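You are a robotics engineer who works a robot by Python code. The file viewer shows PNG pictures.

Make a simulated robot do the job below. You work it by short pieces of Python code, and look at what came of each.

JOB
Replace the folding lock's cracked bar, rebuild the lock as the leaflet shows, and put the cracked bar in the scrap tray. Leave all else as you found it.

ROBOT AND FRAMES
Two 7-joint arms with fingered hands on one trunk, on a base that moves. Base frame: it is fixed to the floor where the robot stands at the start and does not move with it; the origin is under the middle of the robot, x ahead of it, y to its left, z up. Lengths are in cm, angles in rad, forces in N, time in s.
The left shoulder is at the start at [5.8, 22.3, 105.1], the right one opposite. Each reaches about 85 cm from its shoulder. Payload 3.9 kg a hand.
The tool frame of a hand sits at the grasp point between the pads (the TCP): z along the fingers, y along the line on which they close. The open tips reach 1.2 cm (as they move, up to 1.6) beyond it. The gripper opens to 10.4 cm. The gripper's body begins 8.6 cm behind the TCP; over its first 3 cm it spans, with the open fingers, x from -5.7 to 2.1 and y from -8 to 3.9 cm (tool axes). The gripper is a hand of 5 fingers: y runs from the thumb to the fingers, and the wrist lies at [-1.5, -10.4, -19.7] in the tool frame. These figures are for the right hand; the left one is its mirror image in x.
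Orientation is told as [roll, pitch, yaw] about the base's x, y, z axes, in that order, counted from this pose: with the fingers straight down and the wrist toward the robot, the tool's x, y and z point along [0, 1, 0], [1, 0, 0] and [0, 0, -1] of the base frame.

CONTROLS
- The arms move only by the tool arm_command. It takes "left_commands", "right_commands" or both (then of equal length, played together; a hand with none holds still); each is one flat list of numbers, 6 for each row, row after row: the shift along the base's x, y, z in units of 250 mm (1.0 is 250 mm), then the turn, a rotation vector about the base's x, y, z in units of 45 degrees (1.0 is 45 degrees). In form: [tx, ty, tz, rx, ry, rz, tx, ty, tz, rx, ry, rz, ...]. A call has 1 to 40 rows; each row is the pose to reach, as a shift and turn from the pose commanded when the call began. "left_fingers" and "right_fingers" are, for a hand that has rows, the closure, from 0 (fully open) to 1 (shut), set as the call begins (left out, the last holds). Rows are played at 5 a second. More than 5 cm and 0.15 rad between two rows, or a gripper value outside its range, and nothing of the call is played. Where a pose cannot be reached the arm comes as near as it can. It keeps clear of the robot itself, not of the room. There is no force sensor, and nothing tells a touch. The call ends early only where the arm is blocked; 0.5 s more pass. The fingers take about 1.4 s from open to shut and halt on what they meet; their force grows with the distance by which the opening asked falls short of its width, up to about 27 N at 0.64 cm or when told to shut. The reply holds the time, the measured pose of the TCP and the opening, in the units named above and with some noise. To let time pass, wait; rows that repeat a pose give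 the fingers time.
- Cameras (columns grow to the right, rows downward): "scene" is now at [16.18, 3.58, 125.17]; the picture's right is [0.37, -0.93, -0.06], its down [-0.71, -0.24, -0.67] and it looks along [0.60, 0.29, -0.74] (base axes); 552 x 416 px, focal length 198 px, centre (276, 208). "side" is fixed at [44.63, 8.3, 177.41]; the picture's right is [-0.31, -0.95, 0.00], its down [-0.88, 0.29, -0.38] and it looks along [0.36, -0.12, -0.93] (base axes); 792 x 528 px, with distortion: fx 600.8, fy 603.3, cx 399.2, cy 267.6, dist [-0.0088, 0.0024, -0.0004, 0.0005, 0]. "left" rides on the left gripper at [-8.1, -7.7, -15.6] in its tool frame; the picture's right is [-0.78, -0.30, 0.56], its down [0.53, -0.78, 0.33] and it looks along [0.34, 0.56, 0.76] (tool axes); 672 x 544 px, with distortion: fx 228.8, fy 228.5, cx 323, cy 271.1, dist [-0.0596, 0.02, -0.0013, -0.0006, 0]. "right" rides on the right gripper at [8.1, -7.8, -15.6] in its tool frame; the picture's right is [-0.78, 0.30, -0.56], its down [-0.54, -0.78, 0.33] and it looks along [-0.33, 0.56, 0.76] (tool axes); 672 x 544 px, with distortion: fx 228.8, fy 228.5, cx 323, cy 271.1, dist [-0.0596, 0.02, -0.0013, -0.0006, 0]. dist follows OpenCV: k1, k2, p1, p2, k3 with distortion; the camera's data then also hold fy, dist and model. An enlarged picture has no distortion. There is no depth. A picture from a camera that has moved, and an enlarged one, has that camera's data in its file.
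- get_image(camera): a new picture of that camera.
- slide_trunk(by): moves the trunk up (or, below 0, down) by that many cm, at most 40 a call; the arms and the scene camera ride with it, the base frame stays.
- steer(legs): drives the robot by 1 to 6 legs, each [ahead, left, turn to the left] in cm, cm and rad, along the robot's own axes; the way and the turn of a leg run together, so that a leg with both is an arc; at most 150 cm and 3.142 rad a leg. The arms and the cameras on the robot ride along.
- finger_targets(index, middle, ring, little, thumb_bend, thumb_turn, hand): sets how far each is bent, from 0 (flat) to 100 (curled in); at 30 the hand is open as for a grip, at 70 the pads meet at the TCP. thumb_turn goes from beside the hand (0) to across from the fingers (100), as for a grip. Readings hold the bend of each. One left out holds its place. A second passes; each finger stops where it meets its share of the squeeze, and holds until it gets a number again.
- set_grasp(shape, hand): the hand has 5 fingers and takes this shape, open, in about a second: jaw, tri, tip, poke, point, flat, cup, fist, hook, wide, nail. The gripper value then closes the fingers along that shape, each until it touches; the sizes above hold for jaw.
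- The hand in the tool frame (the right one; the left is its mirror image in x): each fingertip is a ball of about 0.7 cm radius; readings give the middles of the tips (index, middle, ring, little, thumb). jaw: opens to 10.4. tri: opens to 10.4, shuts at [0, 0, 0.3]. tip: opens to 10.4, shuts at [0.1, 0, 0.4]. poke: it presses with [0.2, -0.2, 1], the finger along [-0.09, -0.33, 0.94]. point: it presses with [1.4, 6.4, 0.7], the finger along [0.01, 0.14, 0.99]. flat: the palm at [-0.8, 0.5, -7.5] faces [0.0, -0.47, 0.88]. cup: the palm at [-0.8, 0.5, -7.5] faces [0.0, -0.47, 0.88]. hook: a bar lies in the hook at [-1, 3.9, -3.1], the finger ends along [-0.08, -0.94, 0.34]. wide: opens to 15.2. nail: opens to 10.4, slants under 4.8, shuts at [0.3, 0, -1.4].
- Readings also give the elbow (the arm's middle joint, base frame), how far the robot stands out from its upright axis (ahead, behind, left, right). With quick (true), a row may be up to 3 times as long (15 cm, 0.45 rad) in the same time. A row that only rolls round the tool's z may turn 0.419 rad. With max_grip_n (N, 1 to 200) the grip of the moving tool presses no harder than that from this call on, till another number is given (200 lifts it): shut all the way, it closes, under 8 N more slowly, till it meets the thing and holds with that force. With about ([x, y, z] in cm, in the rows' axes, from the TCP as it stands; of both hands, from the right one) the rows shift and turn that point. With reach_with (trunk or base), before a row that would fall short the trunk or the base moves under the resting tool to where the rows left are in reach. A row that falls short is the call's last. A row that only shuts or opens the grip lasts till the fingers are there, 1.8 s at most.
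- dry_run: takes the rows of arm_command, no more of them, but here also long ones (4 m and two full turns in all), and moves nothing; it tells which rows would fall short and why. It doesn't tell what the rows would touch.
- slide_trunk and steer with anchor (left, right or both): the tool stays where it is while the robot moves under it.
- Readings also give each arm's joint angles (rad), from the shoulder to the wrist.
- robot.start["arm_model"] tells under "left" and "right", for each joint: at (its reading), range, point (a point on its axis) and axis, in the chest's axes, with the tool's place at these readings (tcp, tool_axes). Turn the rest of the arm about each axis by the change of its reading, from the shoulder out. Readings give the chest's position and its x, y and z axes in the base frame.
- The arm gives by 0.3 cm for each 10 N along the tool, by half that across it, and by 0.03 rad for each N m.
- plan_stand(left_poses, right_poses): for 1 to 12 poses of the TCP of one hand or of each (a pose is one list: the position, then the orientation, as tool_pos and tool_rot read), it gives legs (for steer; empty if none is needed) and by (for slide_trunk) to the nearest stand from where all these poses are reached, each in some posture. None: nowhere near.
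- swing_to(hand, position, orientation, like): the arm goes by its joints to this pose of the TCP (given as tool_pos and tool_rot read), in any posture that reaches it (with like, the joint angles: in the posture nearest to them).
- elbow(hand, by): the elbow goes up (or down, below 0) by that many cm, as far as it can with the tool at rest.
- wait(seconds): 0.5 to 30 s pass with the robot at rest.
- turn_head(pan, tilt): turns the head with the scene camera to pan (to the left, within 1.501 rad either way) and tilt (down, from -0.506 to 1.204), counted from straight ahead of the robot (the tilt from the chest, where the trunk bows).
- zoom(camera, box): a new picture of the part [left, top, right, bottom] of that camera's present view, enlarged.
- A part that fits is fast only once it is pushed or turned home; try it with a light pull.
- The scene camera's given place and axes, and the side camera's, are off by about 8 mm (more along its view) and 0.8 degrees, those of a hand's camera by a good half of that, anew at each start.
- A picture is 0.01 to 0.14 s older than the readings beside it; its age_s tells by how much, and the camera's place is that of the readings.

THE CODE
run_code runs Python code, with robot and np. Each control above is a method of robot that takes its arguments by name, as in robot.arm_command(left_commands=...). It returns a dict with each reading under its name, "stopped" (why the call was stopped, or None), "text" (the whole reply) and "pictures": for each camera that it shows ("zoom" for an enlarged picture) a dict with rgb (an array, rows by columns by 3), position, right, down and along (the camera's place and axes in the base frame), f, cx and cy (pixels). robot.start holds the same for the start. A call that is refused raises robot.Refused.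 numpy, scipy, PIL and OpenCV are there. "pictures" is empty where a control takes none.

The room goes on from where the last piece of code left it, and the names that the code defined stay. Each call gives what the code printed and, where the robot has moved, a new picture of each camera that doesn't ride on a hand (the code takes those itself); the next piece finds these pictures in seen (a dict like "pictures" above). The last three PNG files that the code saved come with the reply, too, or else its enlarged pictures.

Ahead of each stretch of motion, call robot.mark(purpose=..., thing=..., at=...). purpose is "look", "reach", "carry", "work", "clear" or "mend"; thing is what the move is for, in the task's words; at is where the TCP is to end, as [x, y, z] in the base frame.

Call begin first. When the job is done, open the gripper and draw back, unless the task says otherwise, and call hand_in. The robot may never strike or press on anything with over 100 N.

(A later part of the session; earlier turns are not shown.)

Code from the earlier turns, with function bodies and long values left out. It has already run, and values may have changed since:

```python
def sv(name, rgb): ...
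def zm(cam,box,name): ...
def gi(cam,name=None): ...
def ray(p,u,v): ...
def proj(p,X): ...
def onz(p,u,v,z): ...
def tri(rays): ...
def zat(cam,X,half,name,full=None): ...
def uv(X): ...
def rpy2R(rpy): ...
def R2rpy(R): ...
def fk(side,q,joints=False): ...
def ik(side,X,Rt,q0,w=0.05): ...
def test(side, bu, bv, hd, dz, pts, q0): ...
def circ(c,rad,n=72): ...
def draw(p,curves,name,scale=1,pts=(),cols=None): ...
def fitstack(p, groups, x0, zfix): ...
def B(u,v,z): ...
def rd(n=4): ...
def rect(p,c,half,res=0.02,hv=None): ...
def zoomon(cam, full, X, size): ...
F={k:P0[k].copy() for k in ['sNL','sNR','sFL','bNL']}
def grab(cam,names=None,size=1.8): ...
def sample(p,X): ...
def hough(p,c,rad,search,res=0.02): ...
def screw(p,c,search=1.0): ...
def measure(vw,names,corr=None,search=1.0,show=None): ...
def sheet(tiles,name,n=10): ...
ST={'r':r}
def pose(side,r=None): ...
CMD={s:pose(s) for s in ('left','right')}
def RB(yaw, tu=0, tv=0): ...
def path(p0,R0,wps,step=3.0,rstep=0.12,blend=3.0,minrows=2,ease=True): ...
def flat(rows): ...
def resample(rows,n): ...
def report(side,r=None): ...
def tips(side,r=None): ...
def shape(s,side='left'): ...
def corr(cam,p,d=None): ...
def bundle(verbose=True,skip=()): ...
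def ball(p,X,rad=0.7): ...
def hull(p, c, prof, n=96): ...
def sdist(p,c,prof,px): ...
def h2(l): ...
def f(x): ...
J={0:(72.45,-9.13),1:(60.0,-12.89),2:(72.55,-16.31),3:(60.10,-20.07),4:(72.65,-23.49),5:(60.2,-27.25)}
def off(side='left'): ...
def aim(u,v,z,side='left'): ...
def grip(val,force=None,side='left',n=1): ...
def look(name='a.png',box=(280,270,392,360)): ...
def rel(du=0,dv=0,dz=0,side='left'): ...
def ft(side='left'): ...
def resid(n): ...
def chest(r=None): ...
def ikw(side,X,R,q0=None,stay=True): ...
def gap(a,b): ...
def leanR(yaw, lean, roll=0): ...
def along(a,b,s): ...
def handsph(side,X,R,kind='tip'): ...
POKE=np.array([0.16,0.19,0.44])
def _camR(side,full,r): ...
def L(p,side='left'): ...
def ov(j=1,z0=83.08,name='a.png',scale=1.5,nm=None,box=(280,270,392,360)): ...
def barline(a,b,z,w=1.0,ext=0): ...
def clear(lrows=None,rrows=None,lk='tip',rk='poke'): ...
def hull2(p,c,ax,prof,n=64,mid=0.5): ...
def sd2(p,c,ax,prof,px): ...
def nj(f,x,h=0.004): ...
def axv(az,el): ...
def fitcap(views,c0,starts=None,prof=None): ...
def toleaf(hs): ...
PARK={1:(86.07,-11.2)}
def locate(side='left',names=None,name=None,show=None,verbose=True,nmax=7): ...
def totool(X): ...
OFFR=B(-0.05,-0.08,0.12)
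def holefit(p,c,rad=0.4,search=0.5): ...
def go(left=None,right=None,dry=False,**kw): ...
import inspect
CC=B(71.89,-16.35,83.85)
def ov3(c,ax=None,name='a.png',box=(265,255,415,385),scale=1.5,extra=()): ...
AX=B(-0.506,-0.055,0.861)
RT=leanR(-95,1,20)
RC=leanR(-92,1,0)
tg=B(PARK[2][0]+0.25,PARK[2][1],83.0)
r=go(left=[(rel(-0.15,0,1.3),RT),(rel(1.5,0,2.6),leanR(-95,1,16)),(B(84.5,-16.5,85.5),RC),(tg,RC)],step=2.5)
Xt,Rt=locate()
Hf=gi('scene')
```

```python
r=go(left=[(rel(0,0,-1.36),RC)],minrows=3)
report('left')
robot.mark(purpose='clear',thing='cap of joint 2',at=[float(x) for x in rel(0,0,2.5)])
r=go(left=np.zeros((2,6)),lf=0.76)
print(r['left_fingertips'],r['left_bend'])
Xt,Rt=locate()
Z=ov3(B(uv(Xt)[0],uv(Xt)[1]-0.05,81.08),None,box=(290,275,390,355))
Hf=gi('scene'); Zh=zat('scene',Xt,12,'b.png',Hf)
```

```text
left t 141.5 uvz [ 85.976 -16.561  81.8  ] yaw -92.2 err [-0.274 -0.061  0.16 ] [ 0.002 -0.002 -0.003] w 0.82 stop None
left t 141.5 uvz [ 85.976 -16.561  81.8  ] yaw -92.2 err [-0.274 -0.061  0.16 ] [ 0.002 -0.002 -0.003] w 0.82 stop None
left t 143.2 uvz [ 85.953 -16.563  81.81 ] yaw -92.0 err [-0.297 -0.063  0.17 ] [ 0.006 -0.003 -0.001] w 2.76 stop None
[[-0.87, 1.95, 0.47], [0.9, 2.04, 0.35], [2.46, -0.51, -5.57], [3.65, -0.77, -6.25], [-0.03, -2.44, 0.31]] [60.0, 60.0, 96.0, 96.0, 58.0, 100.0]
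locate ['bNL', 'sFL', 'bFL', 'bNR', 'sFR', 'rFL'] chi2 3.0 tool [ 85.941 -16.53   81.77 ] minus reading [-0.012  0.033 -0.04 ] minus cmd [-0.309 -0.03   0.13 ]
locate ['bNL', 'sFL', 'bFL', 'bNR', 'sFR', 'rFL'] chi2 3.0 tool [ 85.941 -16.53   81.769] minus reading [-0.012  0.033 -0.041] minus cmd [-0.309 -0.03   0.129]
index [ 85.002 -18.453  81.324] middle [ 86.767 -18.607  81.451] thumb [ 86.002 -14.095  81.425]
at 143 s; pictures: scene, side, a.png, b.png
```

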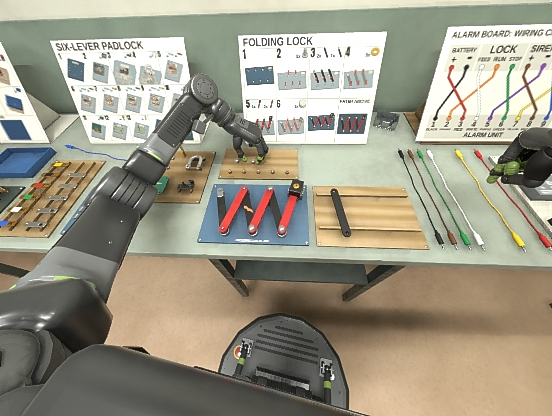

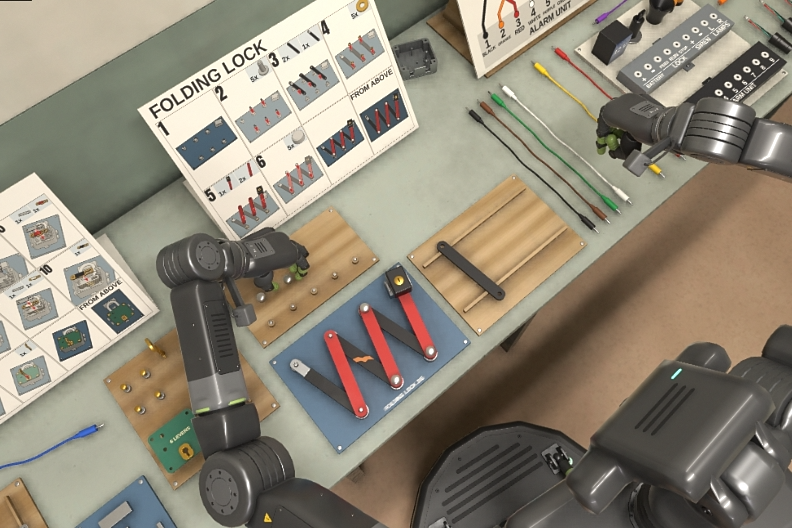

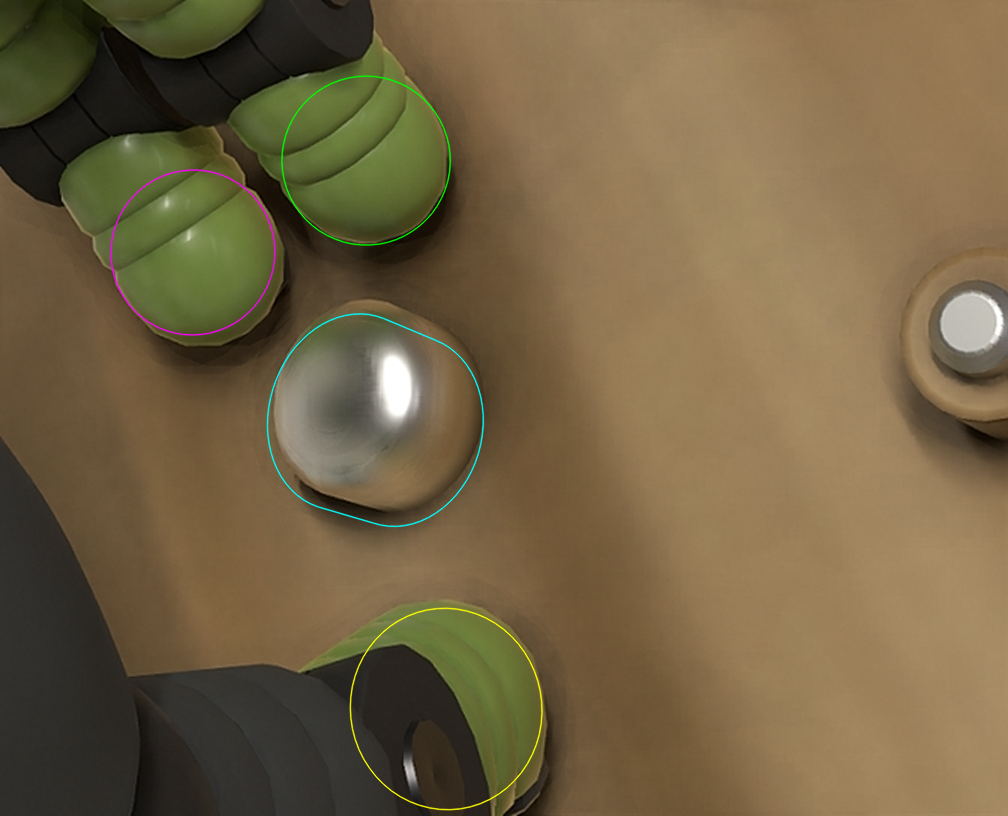

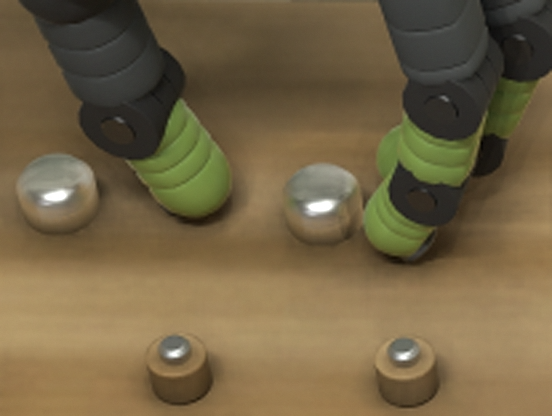

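```python
PARK[2]=(85.93,-16.68)
Sfull=gi('side'); Hf=gi('scene')
Zs=zat('side',B(67,-48.5,81.3),125,'a.png',Sfull)
Zh=zat('scene',B(67,-48.5,81.3),66,'b.png',Hf)
Lf=gi('left'); sv('c.png',Lf['rgb'])
print({k:uv(x) for k,x in F.items()})
```

```text
{'sNL': array([57.867, -6.811, 80.78 ]), 'sNR': array([ 58.226, -33.38 ,  80.78 ]), 'sFL': array([75.433, -6.559, 80.78 ]), 'bNL': array([79.323, -7.215, 80.563]), 'bNR': array([ 79.651, -30.774,  80.563]), 'bFR': array([ 92.214, -30.598,  80.563]), 'bFL': array([91.874, -7.06 , 80.563]), 'rFL': array([ 75.827, -36.339,  80.563]), 'rNL': array([ 58.267, -36.591,  80.563]), 'rNR': array([ 58.637, -61.576,  80.563]), 'rFR': array([ 76.213, -61.303,  80.563]), 'sFR': array([ 75.784, -33.14 ,  80.78 ])}
at 143 s; pictures: a.png, b.png, c.png
```

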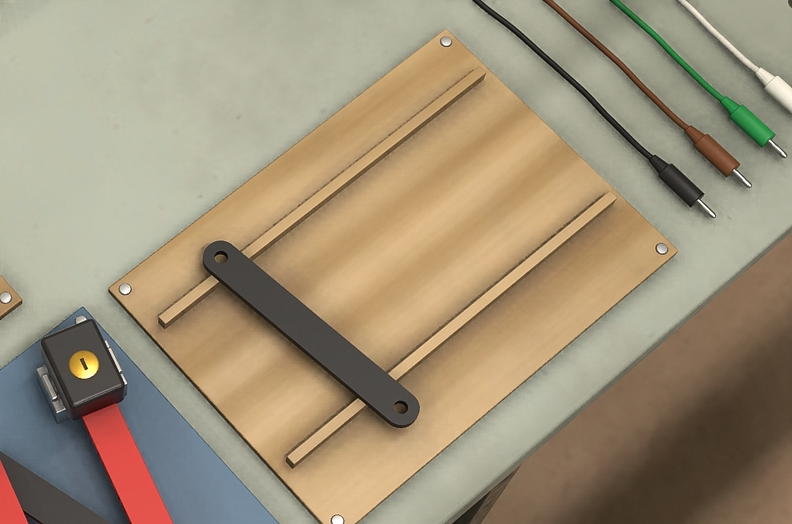

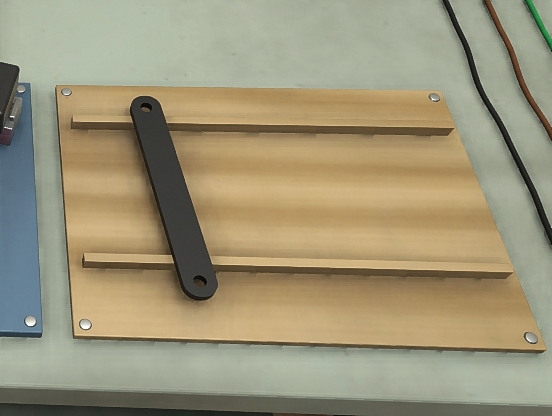

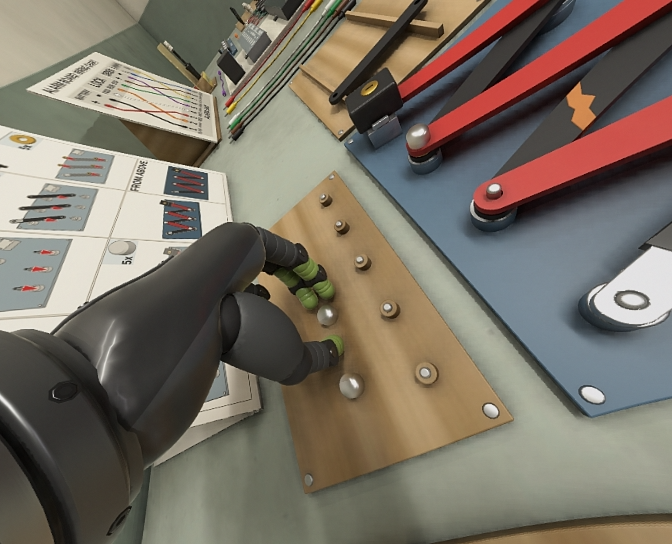

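```python
ps_,ph_=corr('side',Zs),corr('scene',Zh)
pairs={'hole far':((221,257),(146,106)),'hole near':((401.5,407),(200,282)),
 'far rail L near-top':((166,322),(71,121)),'near rail L near-top':((294,462),(83,260)),
 'far rail R near-top':((485,74),(454,128)),'near rail R near-top':((616,199),(513,271)),
 'rFL':((125,289),(66,92)),'rFR':((446,41),(434,97)),'rNR':((661,249),(531,338))}
for k,(a,b) in pairs.items():
    X,e=tri([ray(ps_,*a),ray(ph_,*b)]); print(k,uv(X),np.round(e,2))
Zp=zoomon('left',Lf,B(*J[2],83.2),1.6); p=L(Zp)
draw(p,[circ(B(*J[2],83.08),0.35),circ(B(*J[2],83.63),0.25),barline(J[1],J[2],83.08)],'a.png',1.3)
Zq=zoomon('left',Lf,B(67,-41,81.6),8); p=L(Zq); sv('b.png',p['rgb'])
```

```text
hole far [ 73.458 -41.274  82.178] [0.01 0.01]
hole near [ 60.641 -43.141  81.938] [0. 0.]
far rail L near-top [ 72.53  -36.46   81.579] [0.09 0.09]
near rail L near-top [ 61.997 -36.603  81.611] [0.06 0.06]
far rail R near-top [ 72.832 -61.108  81.55 ] [0.03 0.03]
near rail R near-top [ 62.216 -61.11   81.841] [0.02 0.02]
rFL [ 75.827 -36.333  80.589] [0. 0.]
rFR [ 76.182 -61.29   80.659] [0.02 0.02]
rNR [ 58.58  -61.484  80.714] [0.03 0.03]
at 143 s; pictures: a.png, b.png
```

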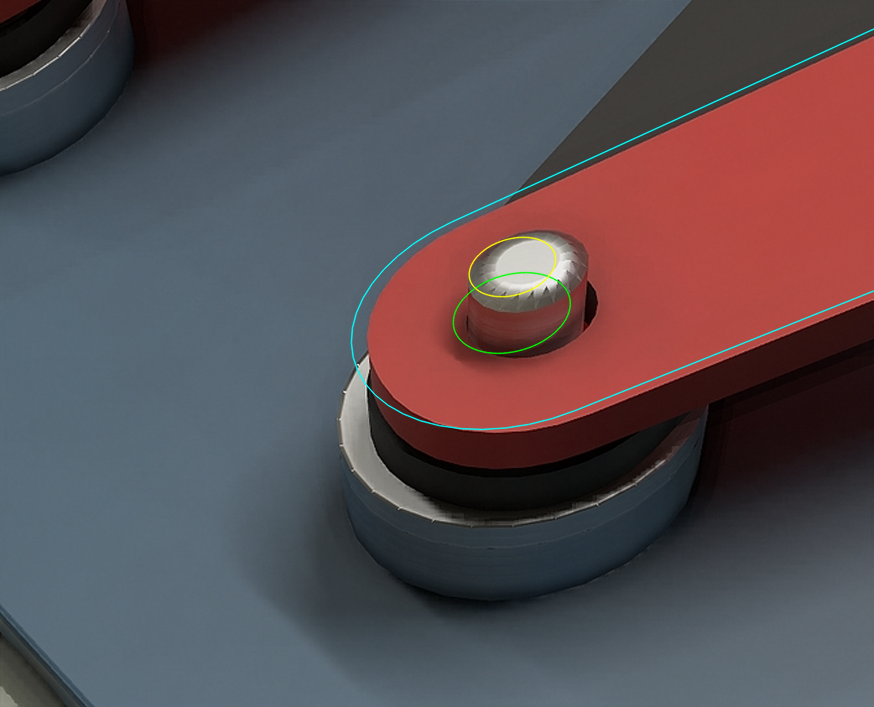

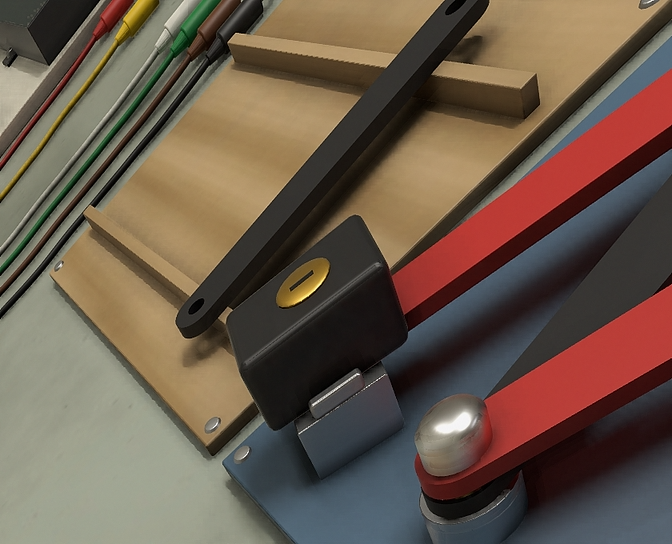

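```python
RR=leanR(-105.2,1.5,0)
OFF=B(-0.27,-0.02,0.1)
g1=B(*along(1,2,6.3/13 if 's/13' not in inspect.getsource(along) and 'norm' not in inspect.getsource(along) else 6.3),83.17)
print(uv(g1))
for v in (-47.5,-52.5,-57.5):
    go(left=[(rel(0,0,6),RC),(B(67.3,v,88),leanR(-90,1.5,0)),(B(67.3,v,82.3),leanR(-90,1.5,0))],dry=True)
```

```text
[ 66.078 -14.546  83.17 ]
18 rows: every row is in reach
19 rows: every row is in reach
21 rows: every row is in reach
at 143 s; pictures: scene, side
```

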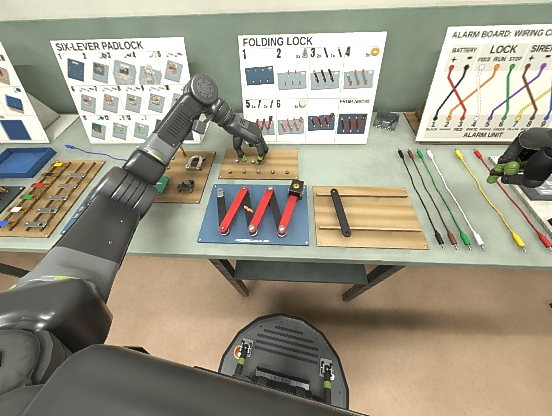

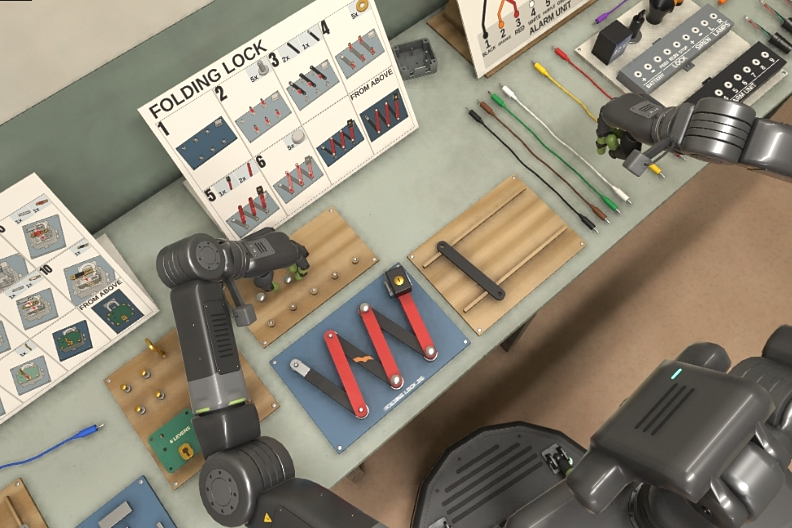

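```python
robot.mark(purpose='reach',thing='first red bar',at=[float(x) for x in g1])
r=go(left=[(rel(0,0,2.2),RC),(B(81,-16,86.3),leanR(-95,1,0)),(g1+B(2.0,-0.3,3.0),RR),(g1-OFF+[0,0,1.25],RR)],step=3.0)
report('left'); print(r['left_fingertips'],r['left_bend'])
def ovb(curves,name='a.png',box=(250,240,430,390),scale=1.5):
    Xt,Rt=locate(); Z=look(name,box)
    tp=np.array(ST['r']['left_fingertips'])@Rt.T+Xt; print('index',uv(tp[0]),'middle',uv(tp[1]),'thumb',uv(tp[4]))
    p=L(Z); draw(p,[ball(p,tp[0]),ball(p,tp[4]),curves[0],ball(p,tp[1])]+list(curves[1:]),name,scale); return Z,tp
def barco(X,a,b):
    a=B(*a,0); b=B(*b,0); d=(b-a)/np.linalg.norm(b-a); n=np.array([-d[1],d[0],0]); X=np.atleast_2d(X)
    return np.c_[(X-a)@d,(X-a)@n,X[:,2]]
Z,tp=ovb([barline(J[1],J[2],83.08)]); print(barco(tp[[0,1,4]],J[1],J[2]))
```

```text
left t 145.5 uvz [ 66.204 -14.52   84.47 ] yaw -105.0 err [-0.145  0.007  0.15 ] [ 0.001 -0.008  0.004] w 2.42 stop None
left t 145.5 uvz [ 66.204 -14.52   84.47 ] yaw -105.0 err [-0.145  0.007  0.15 ] [ 0.001 -0.008  0.004] w 2.42 stop None
[[-0.87, 1.95, 0.47], [0.9, 2.04, 0.35], [2.49, -0.72, -5.57], [3.65, -0.77, -6.25], [-0.04, -2.0, 0.26]] [60.0, 60.0, 95.0, 96.0, 61.0, 100.0]
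locate ['sNL', 'sFL', 'bNL', 'sNR', 'rNL'] chi2 2.6 tool [ 66.181 -14.406  84.451] minus reading [-0.023  0.114 -0.019] minus cmd [-0.168  0.12   0.131]
index [ 64.836 -16.078  84.029] middle [ 66.523 -16.619  84.164] thumb [ 66.659 -12.472  84.135]
[[ 5.504 -1.804 84.029]
 [ 7.274 -1.882 84.164]
 [ 6.314  2.154 84.135]]
at 146 s; pictures: scene, side, a.png
```

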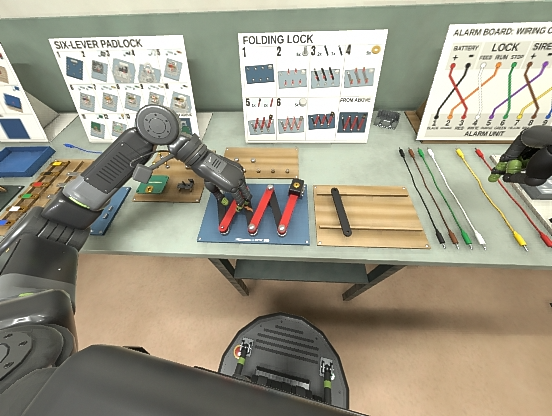

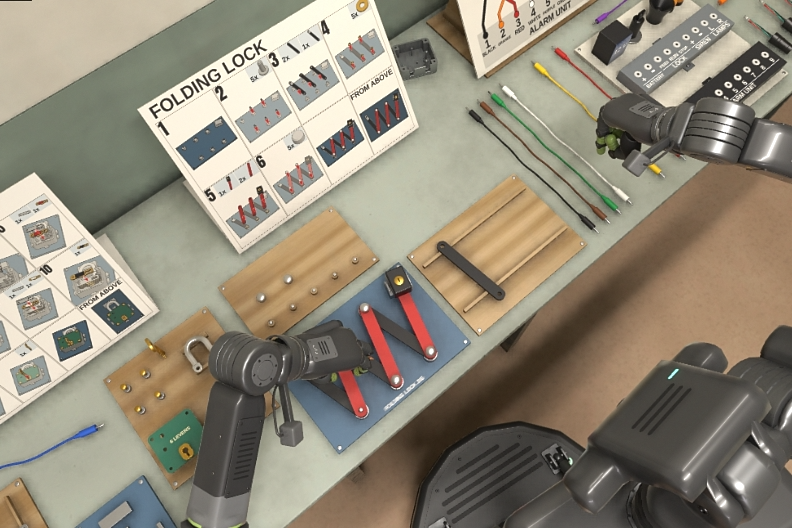

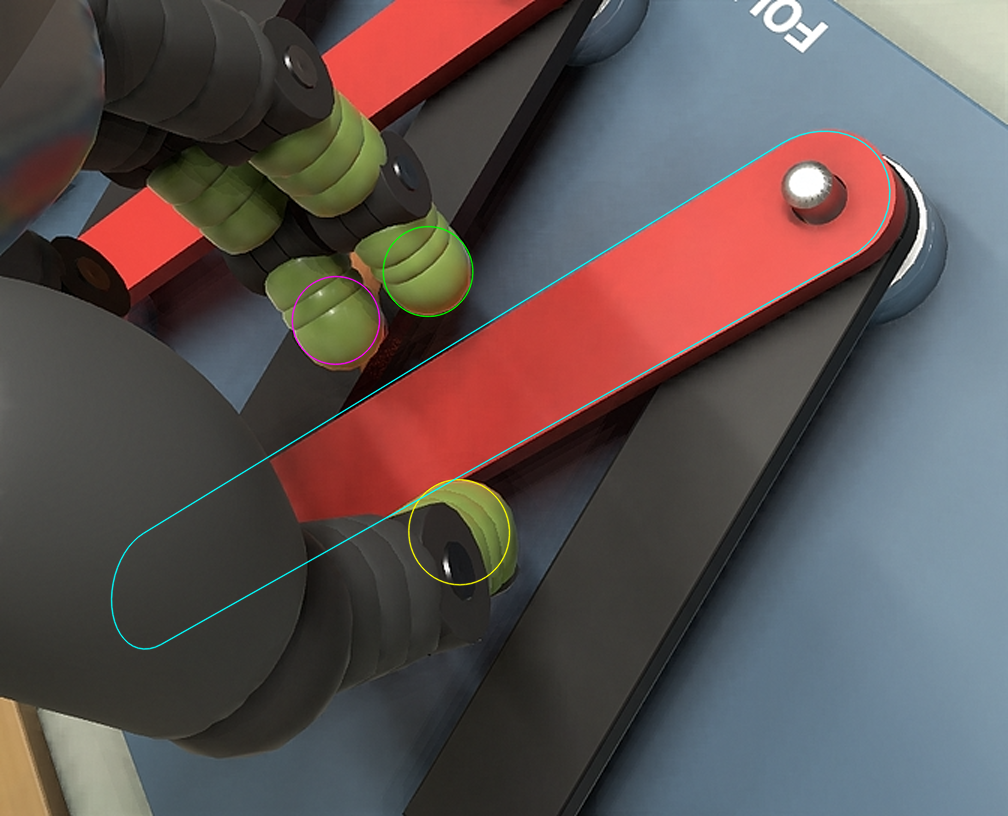

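```python
d12=B(*(along(1,2,1)-along(1,2,0)),0); n12=np.array([-d12[1],d12[0],0])
tg=CMD['left'][0]-0.2*d12-0.09*n12+[0,0,-1.30]
r=go(left=[(tg,RR)],minrows=3)
Z,tp=ovb([barline(J[1],J[2],83.08)],'b.png'); print(barco(tp[[0,1,4]],J[1],J[2]))
zt=tp[[0,1,4],2].mean()
if abs(zt-82.82)<0.13:
    r=go(left=np.zeros((3,6)),lf=0.87,grip=5)
    print(r['left_fingertips'],r['left_bend'])
    Z,tp=ovb([barline(J[1],J[2],83.08)]); print(barco(tp[[0,1,4]],J[1],J[2]))
    Hf=gi('scene'); Zh=zat('scene',g1,22,'c.png',Hf)
```

```text
left t 146.5 uvz [ 65.948 -14.572  83.38 ] yaw -105.1 err [-0.183 -0.011  0.36 ] [ 0.    -0.008  0.003] w 2.39 stop None
locate ['sNL', 'sFL', 'bNL', 'sNR', 'rNL'] chi2 4.8 tool [ 65.901 -14.544  83.291] minus reading [-0.047  0.028 -0.089] minus cmd [-0.231  0.017  0.271]
index [ 64.557 -16.216  82.871] middle [ 66.193 -16.6    82.944] thumb [ 66.28  -12.708  82.965]
[[ 5.271 -2.011 82.871]
 [ 6.95  -1.952 82.944]
 [ 6.012  1.826 82.965]]
left t 147.9 uvz [ 65.925 -14.605  83.25 ] yaw -105.0 err [-0.207 -0.045  0.23 ] [-0.002 -0.005  0.004] w 1.66 stop None
[[-0.77, 1.52, 0.48], [0.75, 1.54, 0.38], [2.45, -0.71, -6.19], [3.71, -0.76, -6.7], [-0.01, -1.61, 0.28]] [63.0, 64.0, 99.0, 100.0, 64.0, 100.0]
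locate ['sNL', 'bNL', 'sNR', 'rNL'] chi2 3.8 tool [ 65.901 -14.515  83.203] minus reading [-0.023  0.091 -0.047] minus cmd [-0.231  0.046  0.183]
index [ 64.763 -15.797  82.763] middle [ 66.227 -16.207  82.872] thumb [ 66.307 -12.966  82.877]
[[ 5.36  -1.553 82.763]
 [ 6.88  -1.563 82.872]
 [ 6.105  1.585 82.877]]
at 148 s; pictures: scene, side, b.png, a.png, c.png
```

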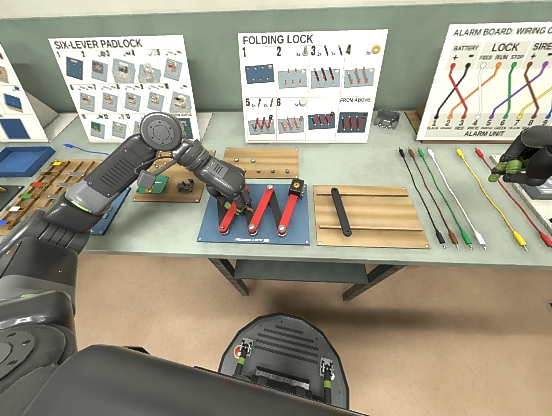

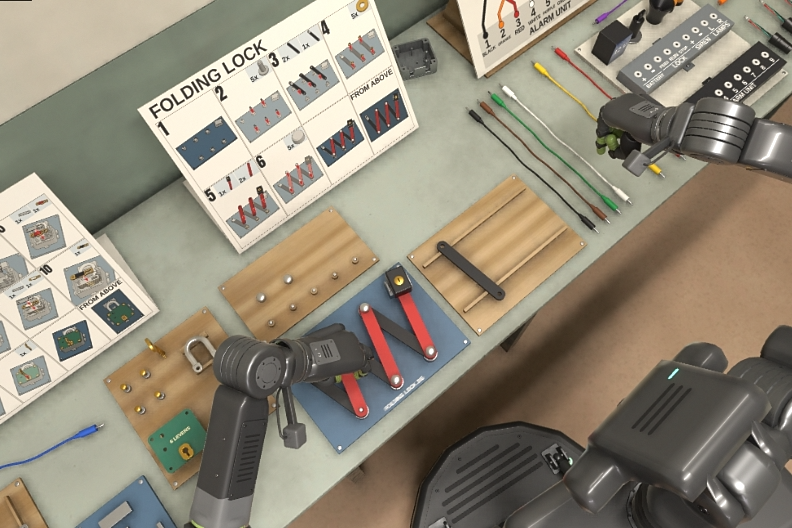

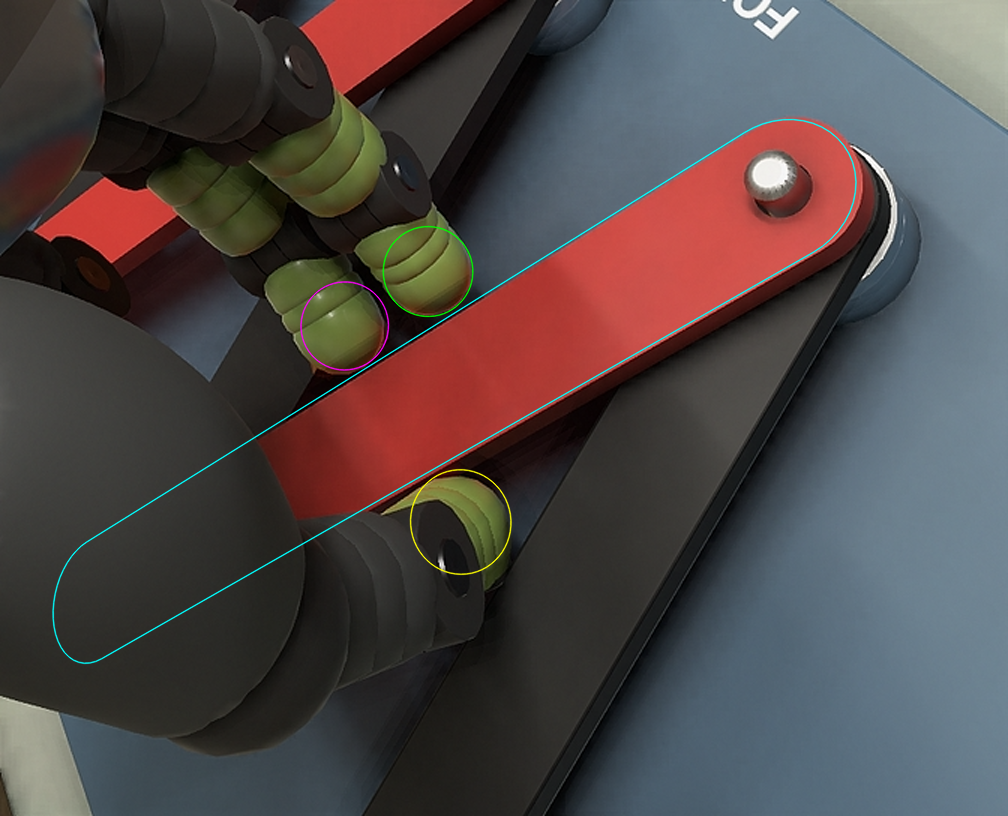

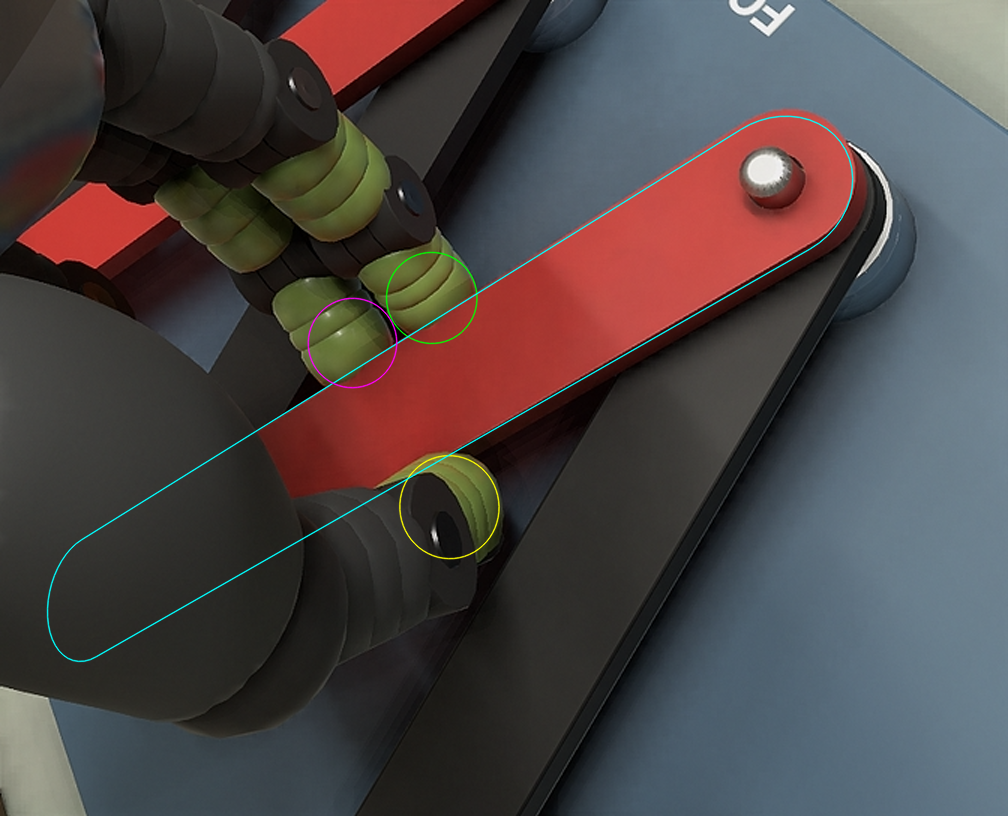

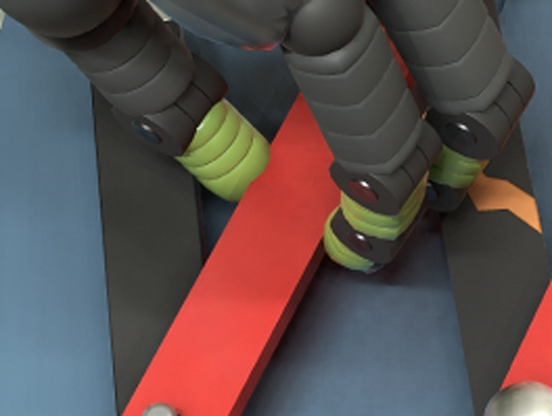

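```python
robot.mark(purpose='carry',thing='first red bar',at=[float(x) for x in B(67.3,-47.5,82.2)])
r=go(left=[(rel(0,0,2.2),RR)],minrows=5)
print(r['left_fingertips'],r['left_bend'])
Z,tp=ovb([barline(J[1],J[2],85.25)]); print(barco(tp[[0,1,4]],J[1],J[2]))
Hf=gi('scene'); Zh=zat('scene',g1,45,'c.png',Hf)
```

```text
left t 149.2 uvz [ 65.863 -14.571  85.38 ] yaw -105.0 err [-0.269 -0.01   0.16 ] [-0.002 -0.005  0.004] w 1.66 stop None
[[-0.77, 1.52, 0.48], [0.83, 1.58, 0.4], [2.42, -0.45, -6.4], [3.68, -0.68, -6.98], [-0.01, -1.61, 0.28]] [63.0, 63.0, 100.0, 100.0, 64.0, 100.0]
locate ['sNL', 'sFL', 'bNL', 'sNR', 'rNL'] chi2 2.4 tool [ 65.903 -14.519  85.401] minus reading [0.04  0.052 0.021] minus cmd [-0.229  0.041  0.181]
index [ 64.765 -15.802  84.96 ] middle [ 66.296 -16.271  85.049] thumb [ 66.309 -12.97   85.077]
[[ 5.363 -1.556 84.96 ]
 [ 6.963 -1.606 85.049]
 [ 6.108  1.582 85.077]]
at 149 s; pictures: scene, side, a.png, c.png
```

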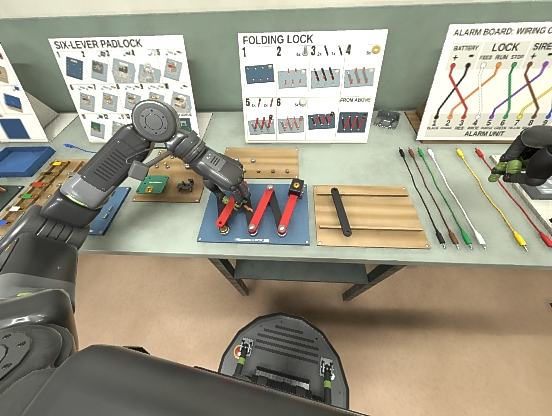

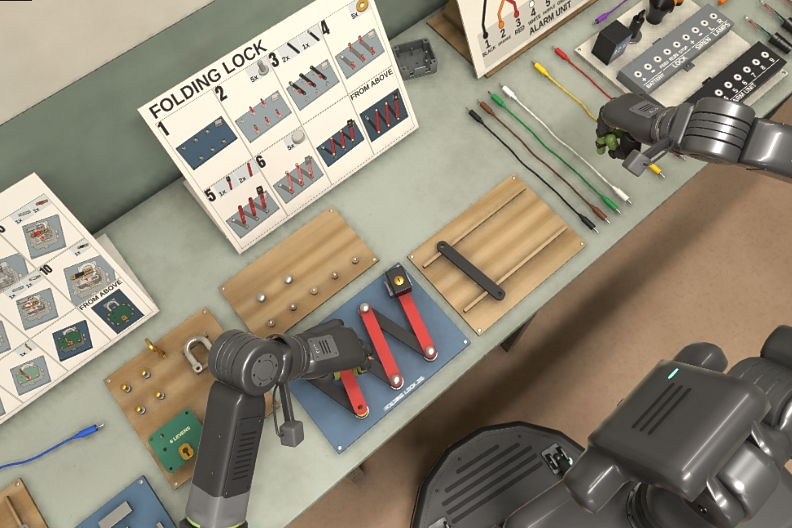

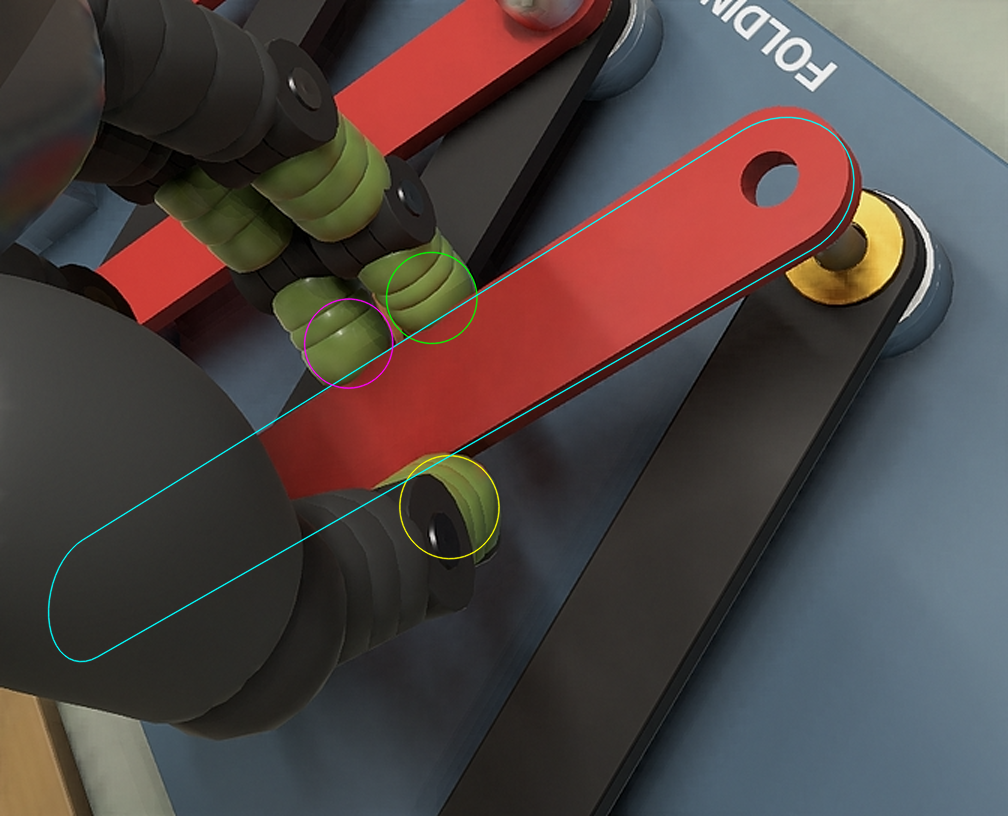

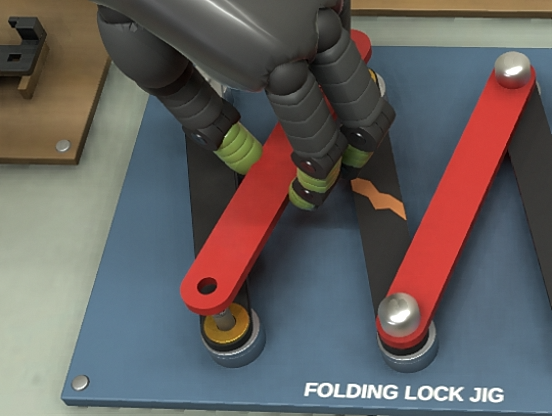

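```python
R90=leanR(-90,1.5,0)
OFF=B(-0.22,0.04,0.16)
tg=B(67.2,-47.6,82.1)-OFF
r=go(left=[(rel(0,-1.5,2.2),RR),(B(66.5,-24,88.3),leanR(-101,1.5,0)),(B(67.2,-40,88.0),leanR(-92,1.5,0)),(tg+[0,0,3.0],R90),(tg+[0,0,0.7],R90)],step=3.0)
print(r['left_fingertips'],r['left_bend'])
Z,tp=ovb([barline((61.1,-47.6),(74.1,-47.6),82.7)])
Hf=gi('scene'); Zh=zat('scene',tg,50,'c.png',Hf)
```

```text
left t 152.7 uvz [ 67.051 -47.836  82.69 ] yaw -90.3 err [-0.369 -0.196  0.05 ] [ 0.004 -0.004 -0.005] w 1.67 stop None
[[-0.77, 1.52, 0.48], [0.82, 1.56, 0.39], [2.42, -0.45, -6.4], [3.68, -0.68, -6.98], [-0.01, -1.61, 0.28]] [63.0, 64.0, 100.0, 100.0, 63.0, 100.0]
locate ['rNL', 'rFL', 'rNR'] chi2 1.4 tool [ 67.041 -47.683  82.661] minus reading [-0.01   0.153 -0.029] minus cmd [-0.379 -0.043  0.021]
index [ 66.27  -49.214  82.217] middle [ 67.86  -49.255  82.316] thumb [ 67.036 -46.081  82.339]
at 153 s; pictures: scene, side, a.png, c.png
```

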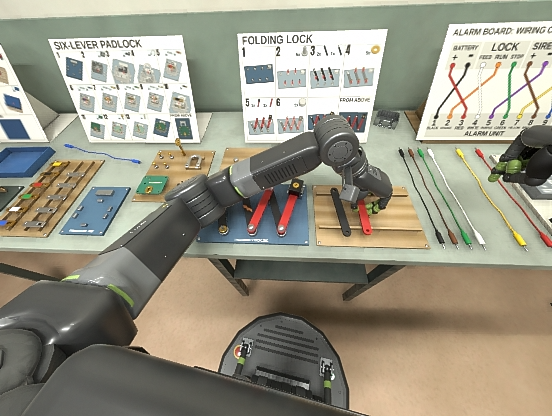

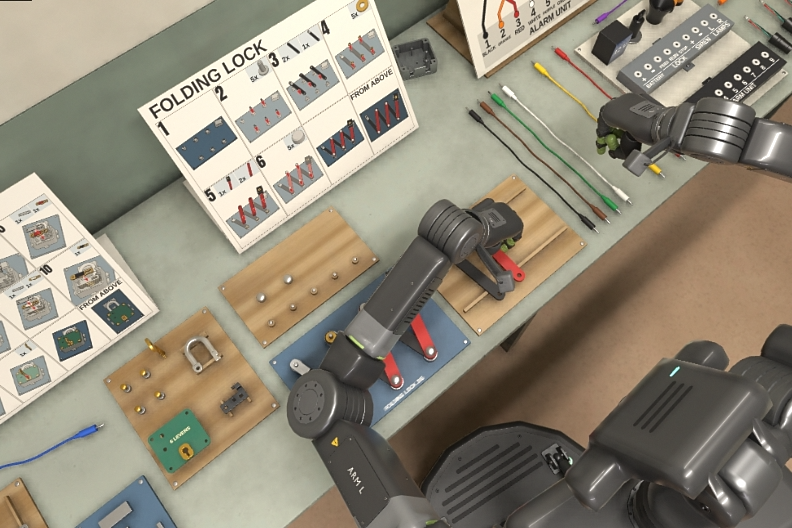

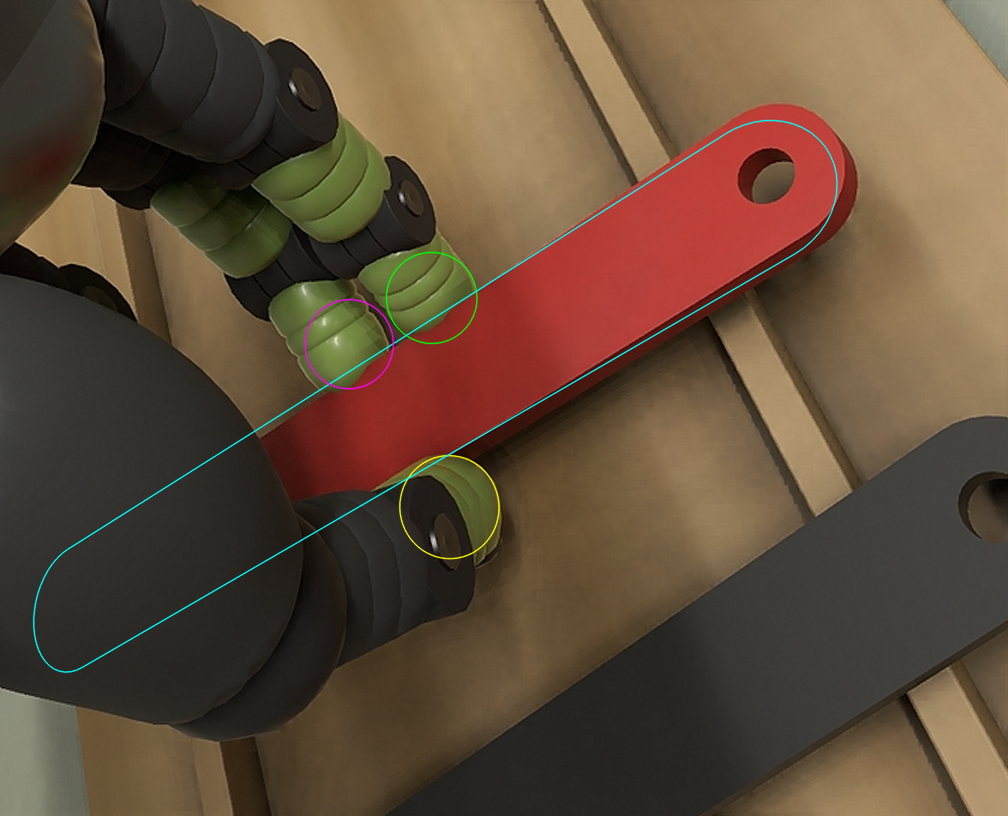

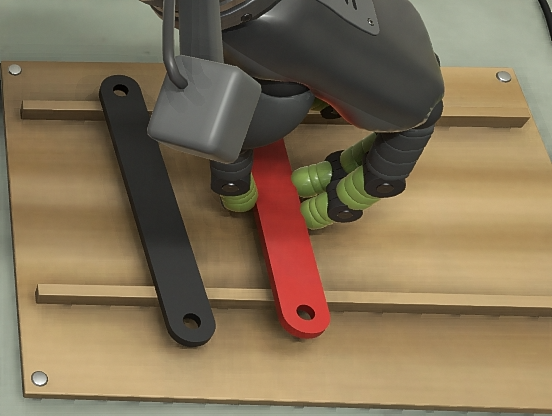

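```python
r=go(left=[(rel(0.1,0,-0.6),R90)],minrows=2)
robot.mark(purpose='clear',thing='first red bar',at=[float(x) for x in rel(0,0,3)])
r=go(left=np.zeros((2,6)),lf=0.72)
print(r['left_fingertips'],r['left_bend'])
Z,tp=ovb([barline((61.0,-47.7),(74.0,-47.7),82.05)])
print(POKE,OFFR)
```

```text
left t 153.3 uvz [ 67.414 -47.783  82.13 ] yaw -90.3 err [-0.106 -0.143  0.09 ] [ 0.004 -0.004 -0.005] w 1.67 stop None
left t 155.0 uvz [ 67.41  -47.792  82.17 ] yaw -90.3 err [-0.11  -0.152  0.13 ] [ 0.004 -0.004 -0.005] w 2.9 stop None
[[-0.82, 2.02, 0.42], [0.92, 2.14, 0.42], [2.57, -0.67, -5.72], [3.61, -0.74, -6.3], [0.11, -2.24, 0.29]] [59.0, 59.0, 96.0, 97.0, 59.0, 100.0]
locate ['rNL', 'rFL', 'rNR'] chi2 4.7 tool [ 67.199 -47.712  82.111] minus reading [-0.211  0.08  -0.059] minus cmd [-0.321 -0.072  0.071]
index [ 66.377 -49.741  81.739] middle [ 68.117 -49.863  81.749] thumb [ 67.314 -45.48   81.764]
[0.16 0.19 0.44] [-0.018 -0.093  0.12 ]
at 155 s; pictures: scene, side, a.png
```

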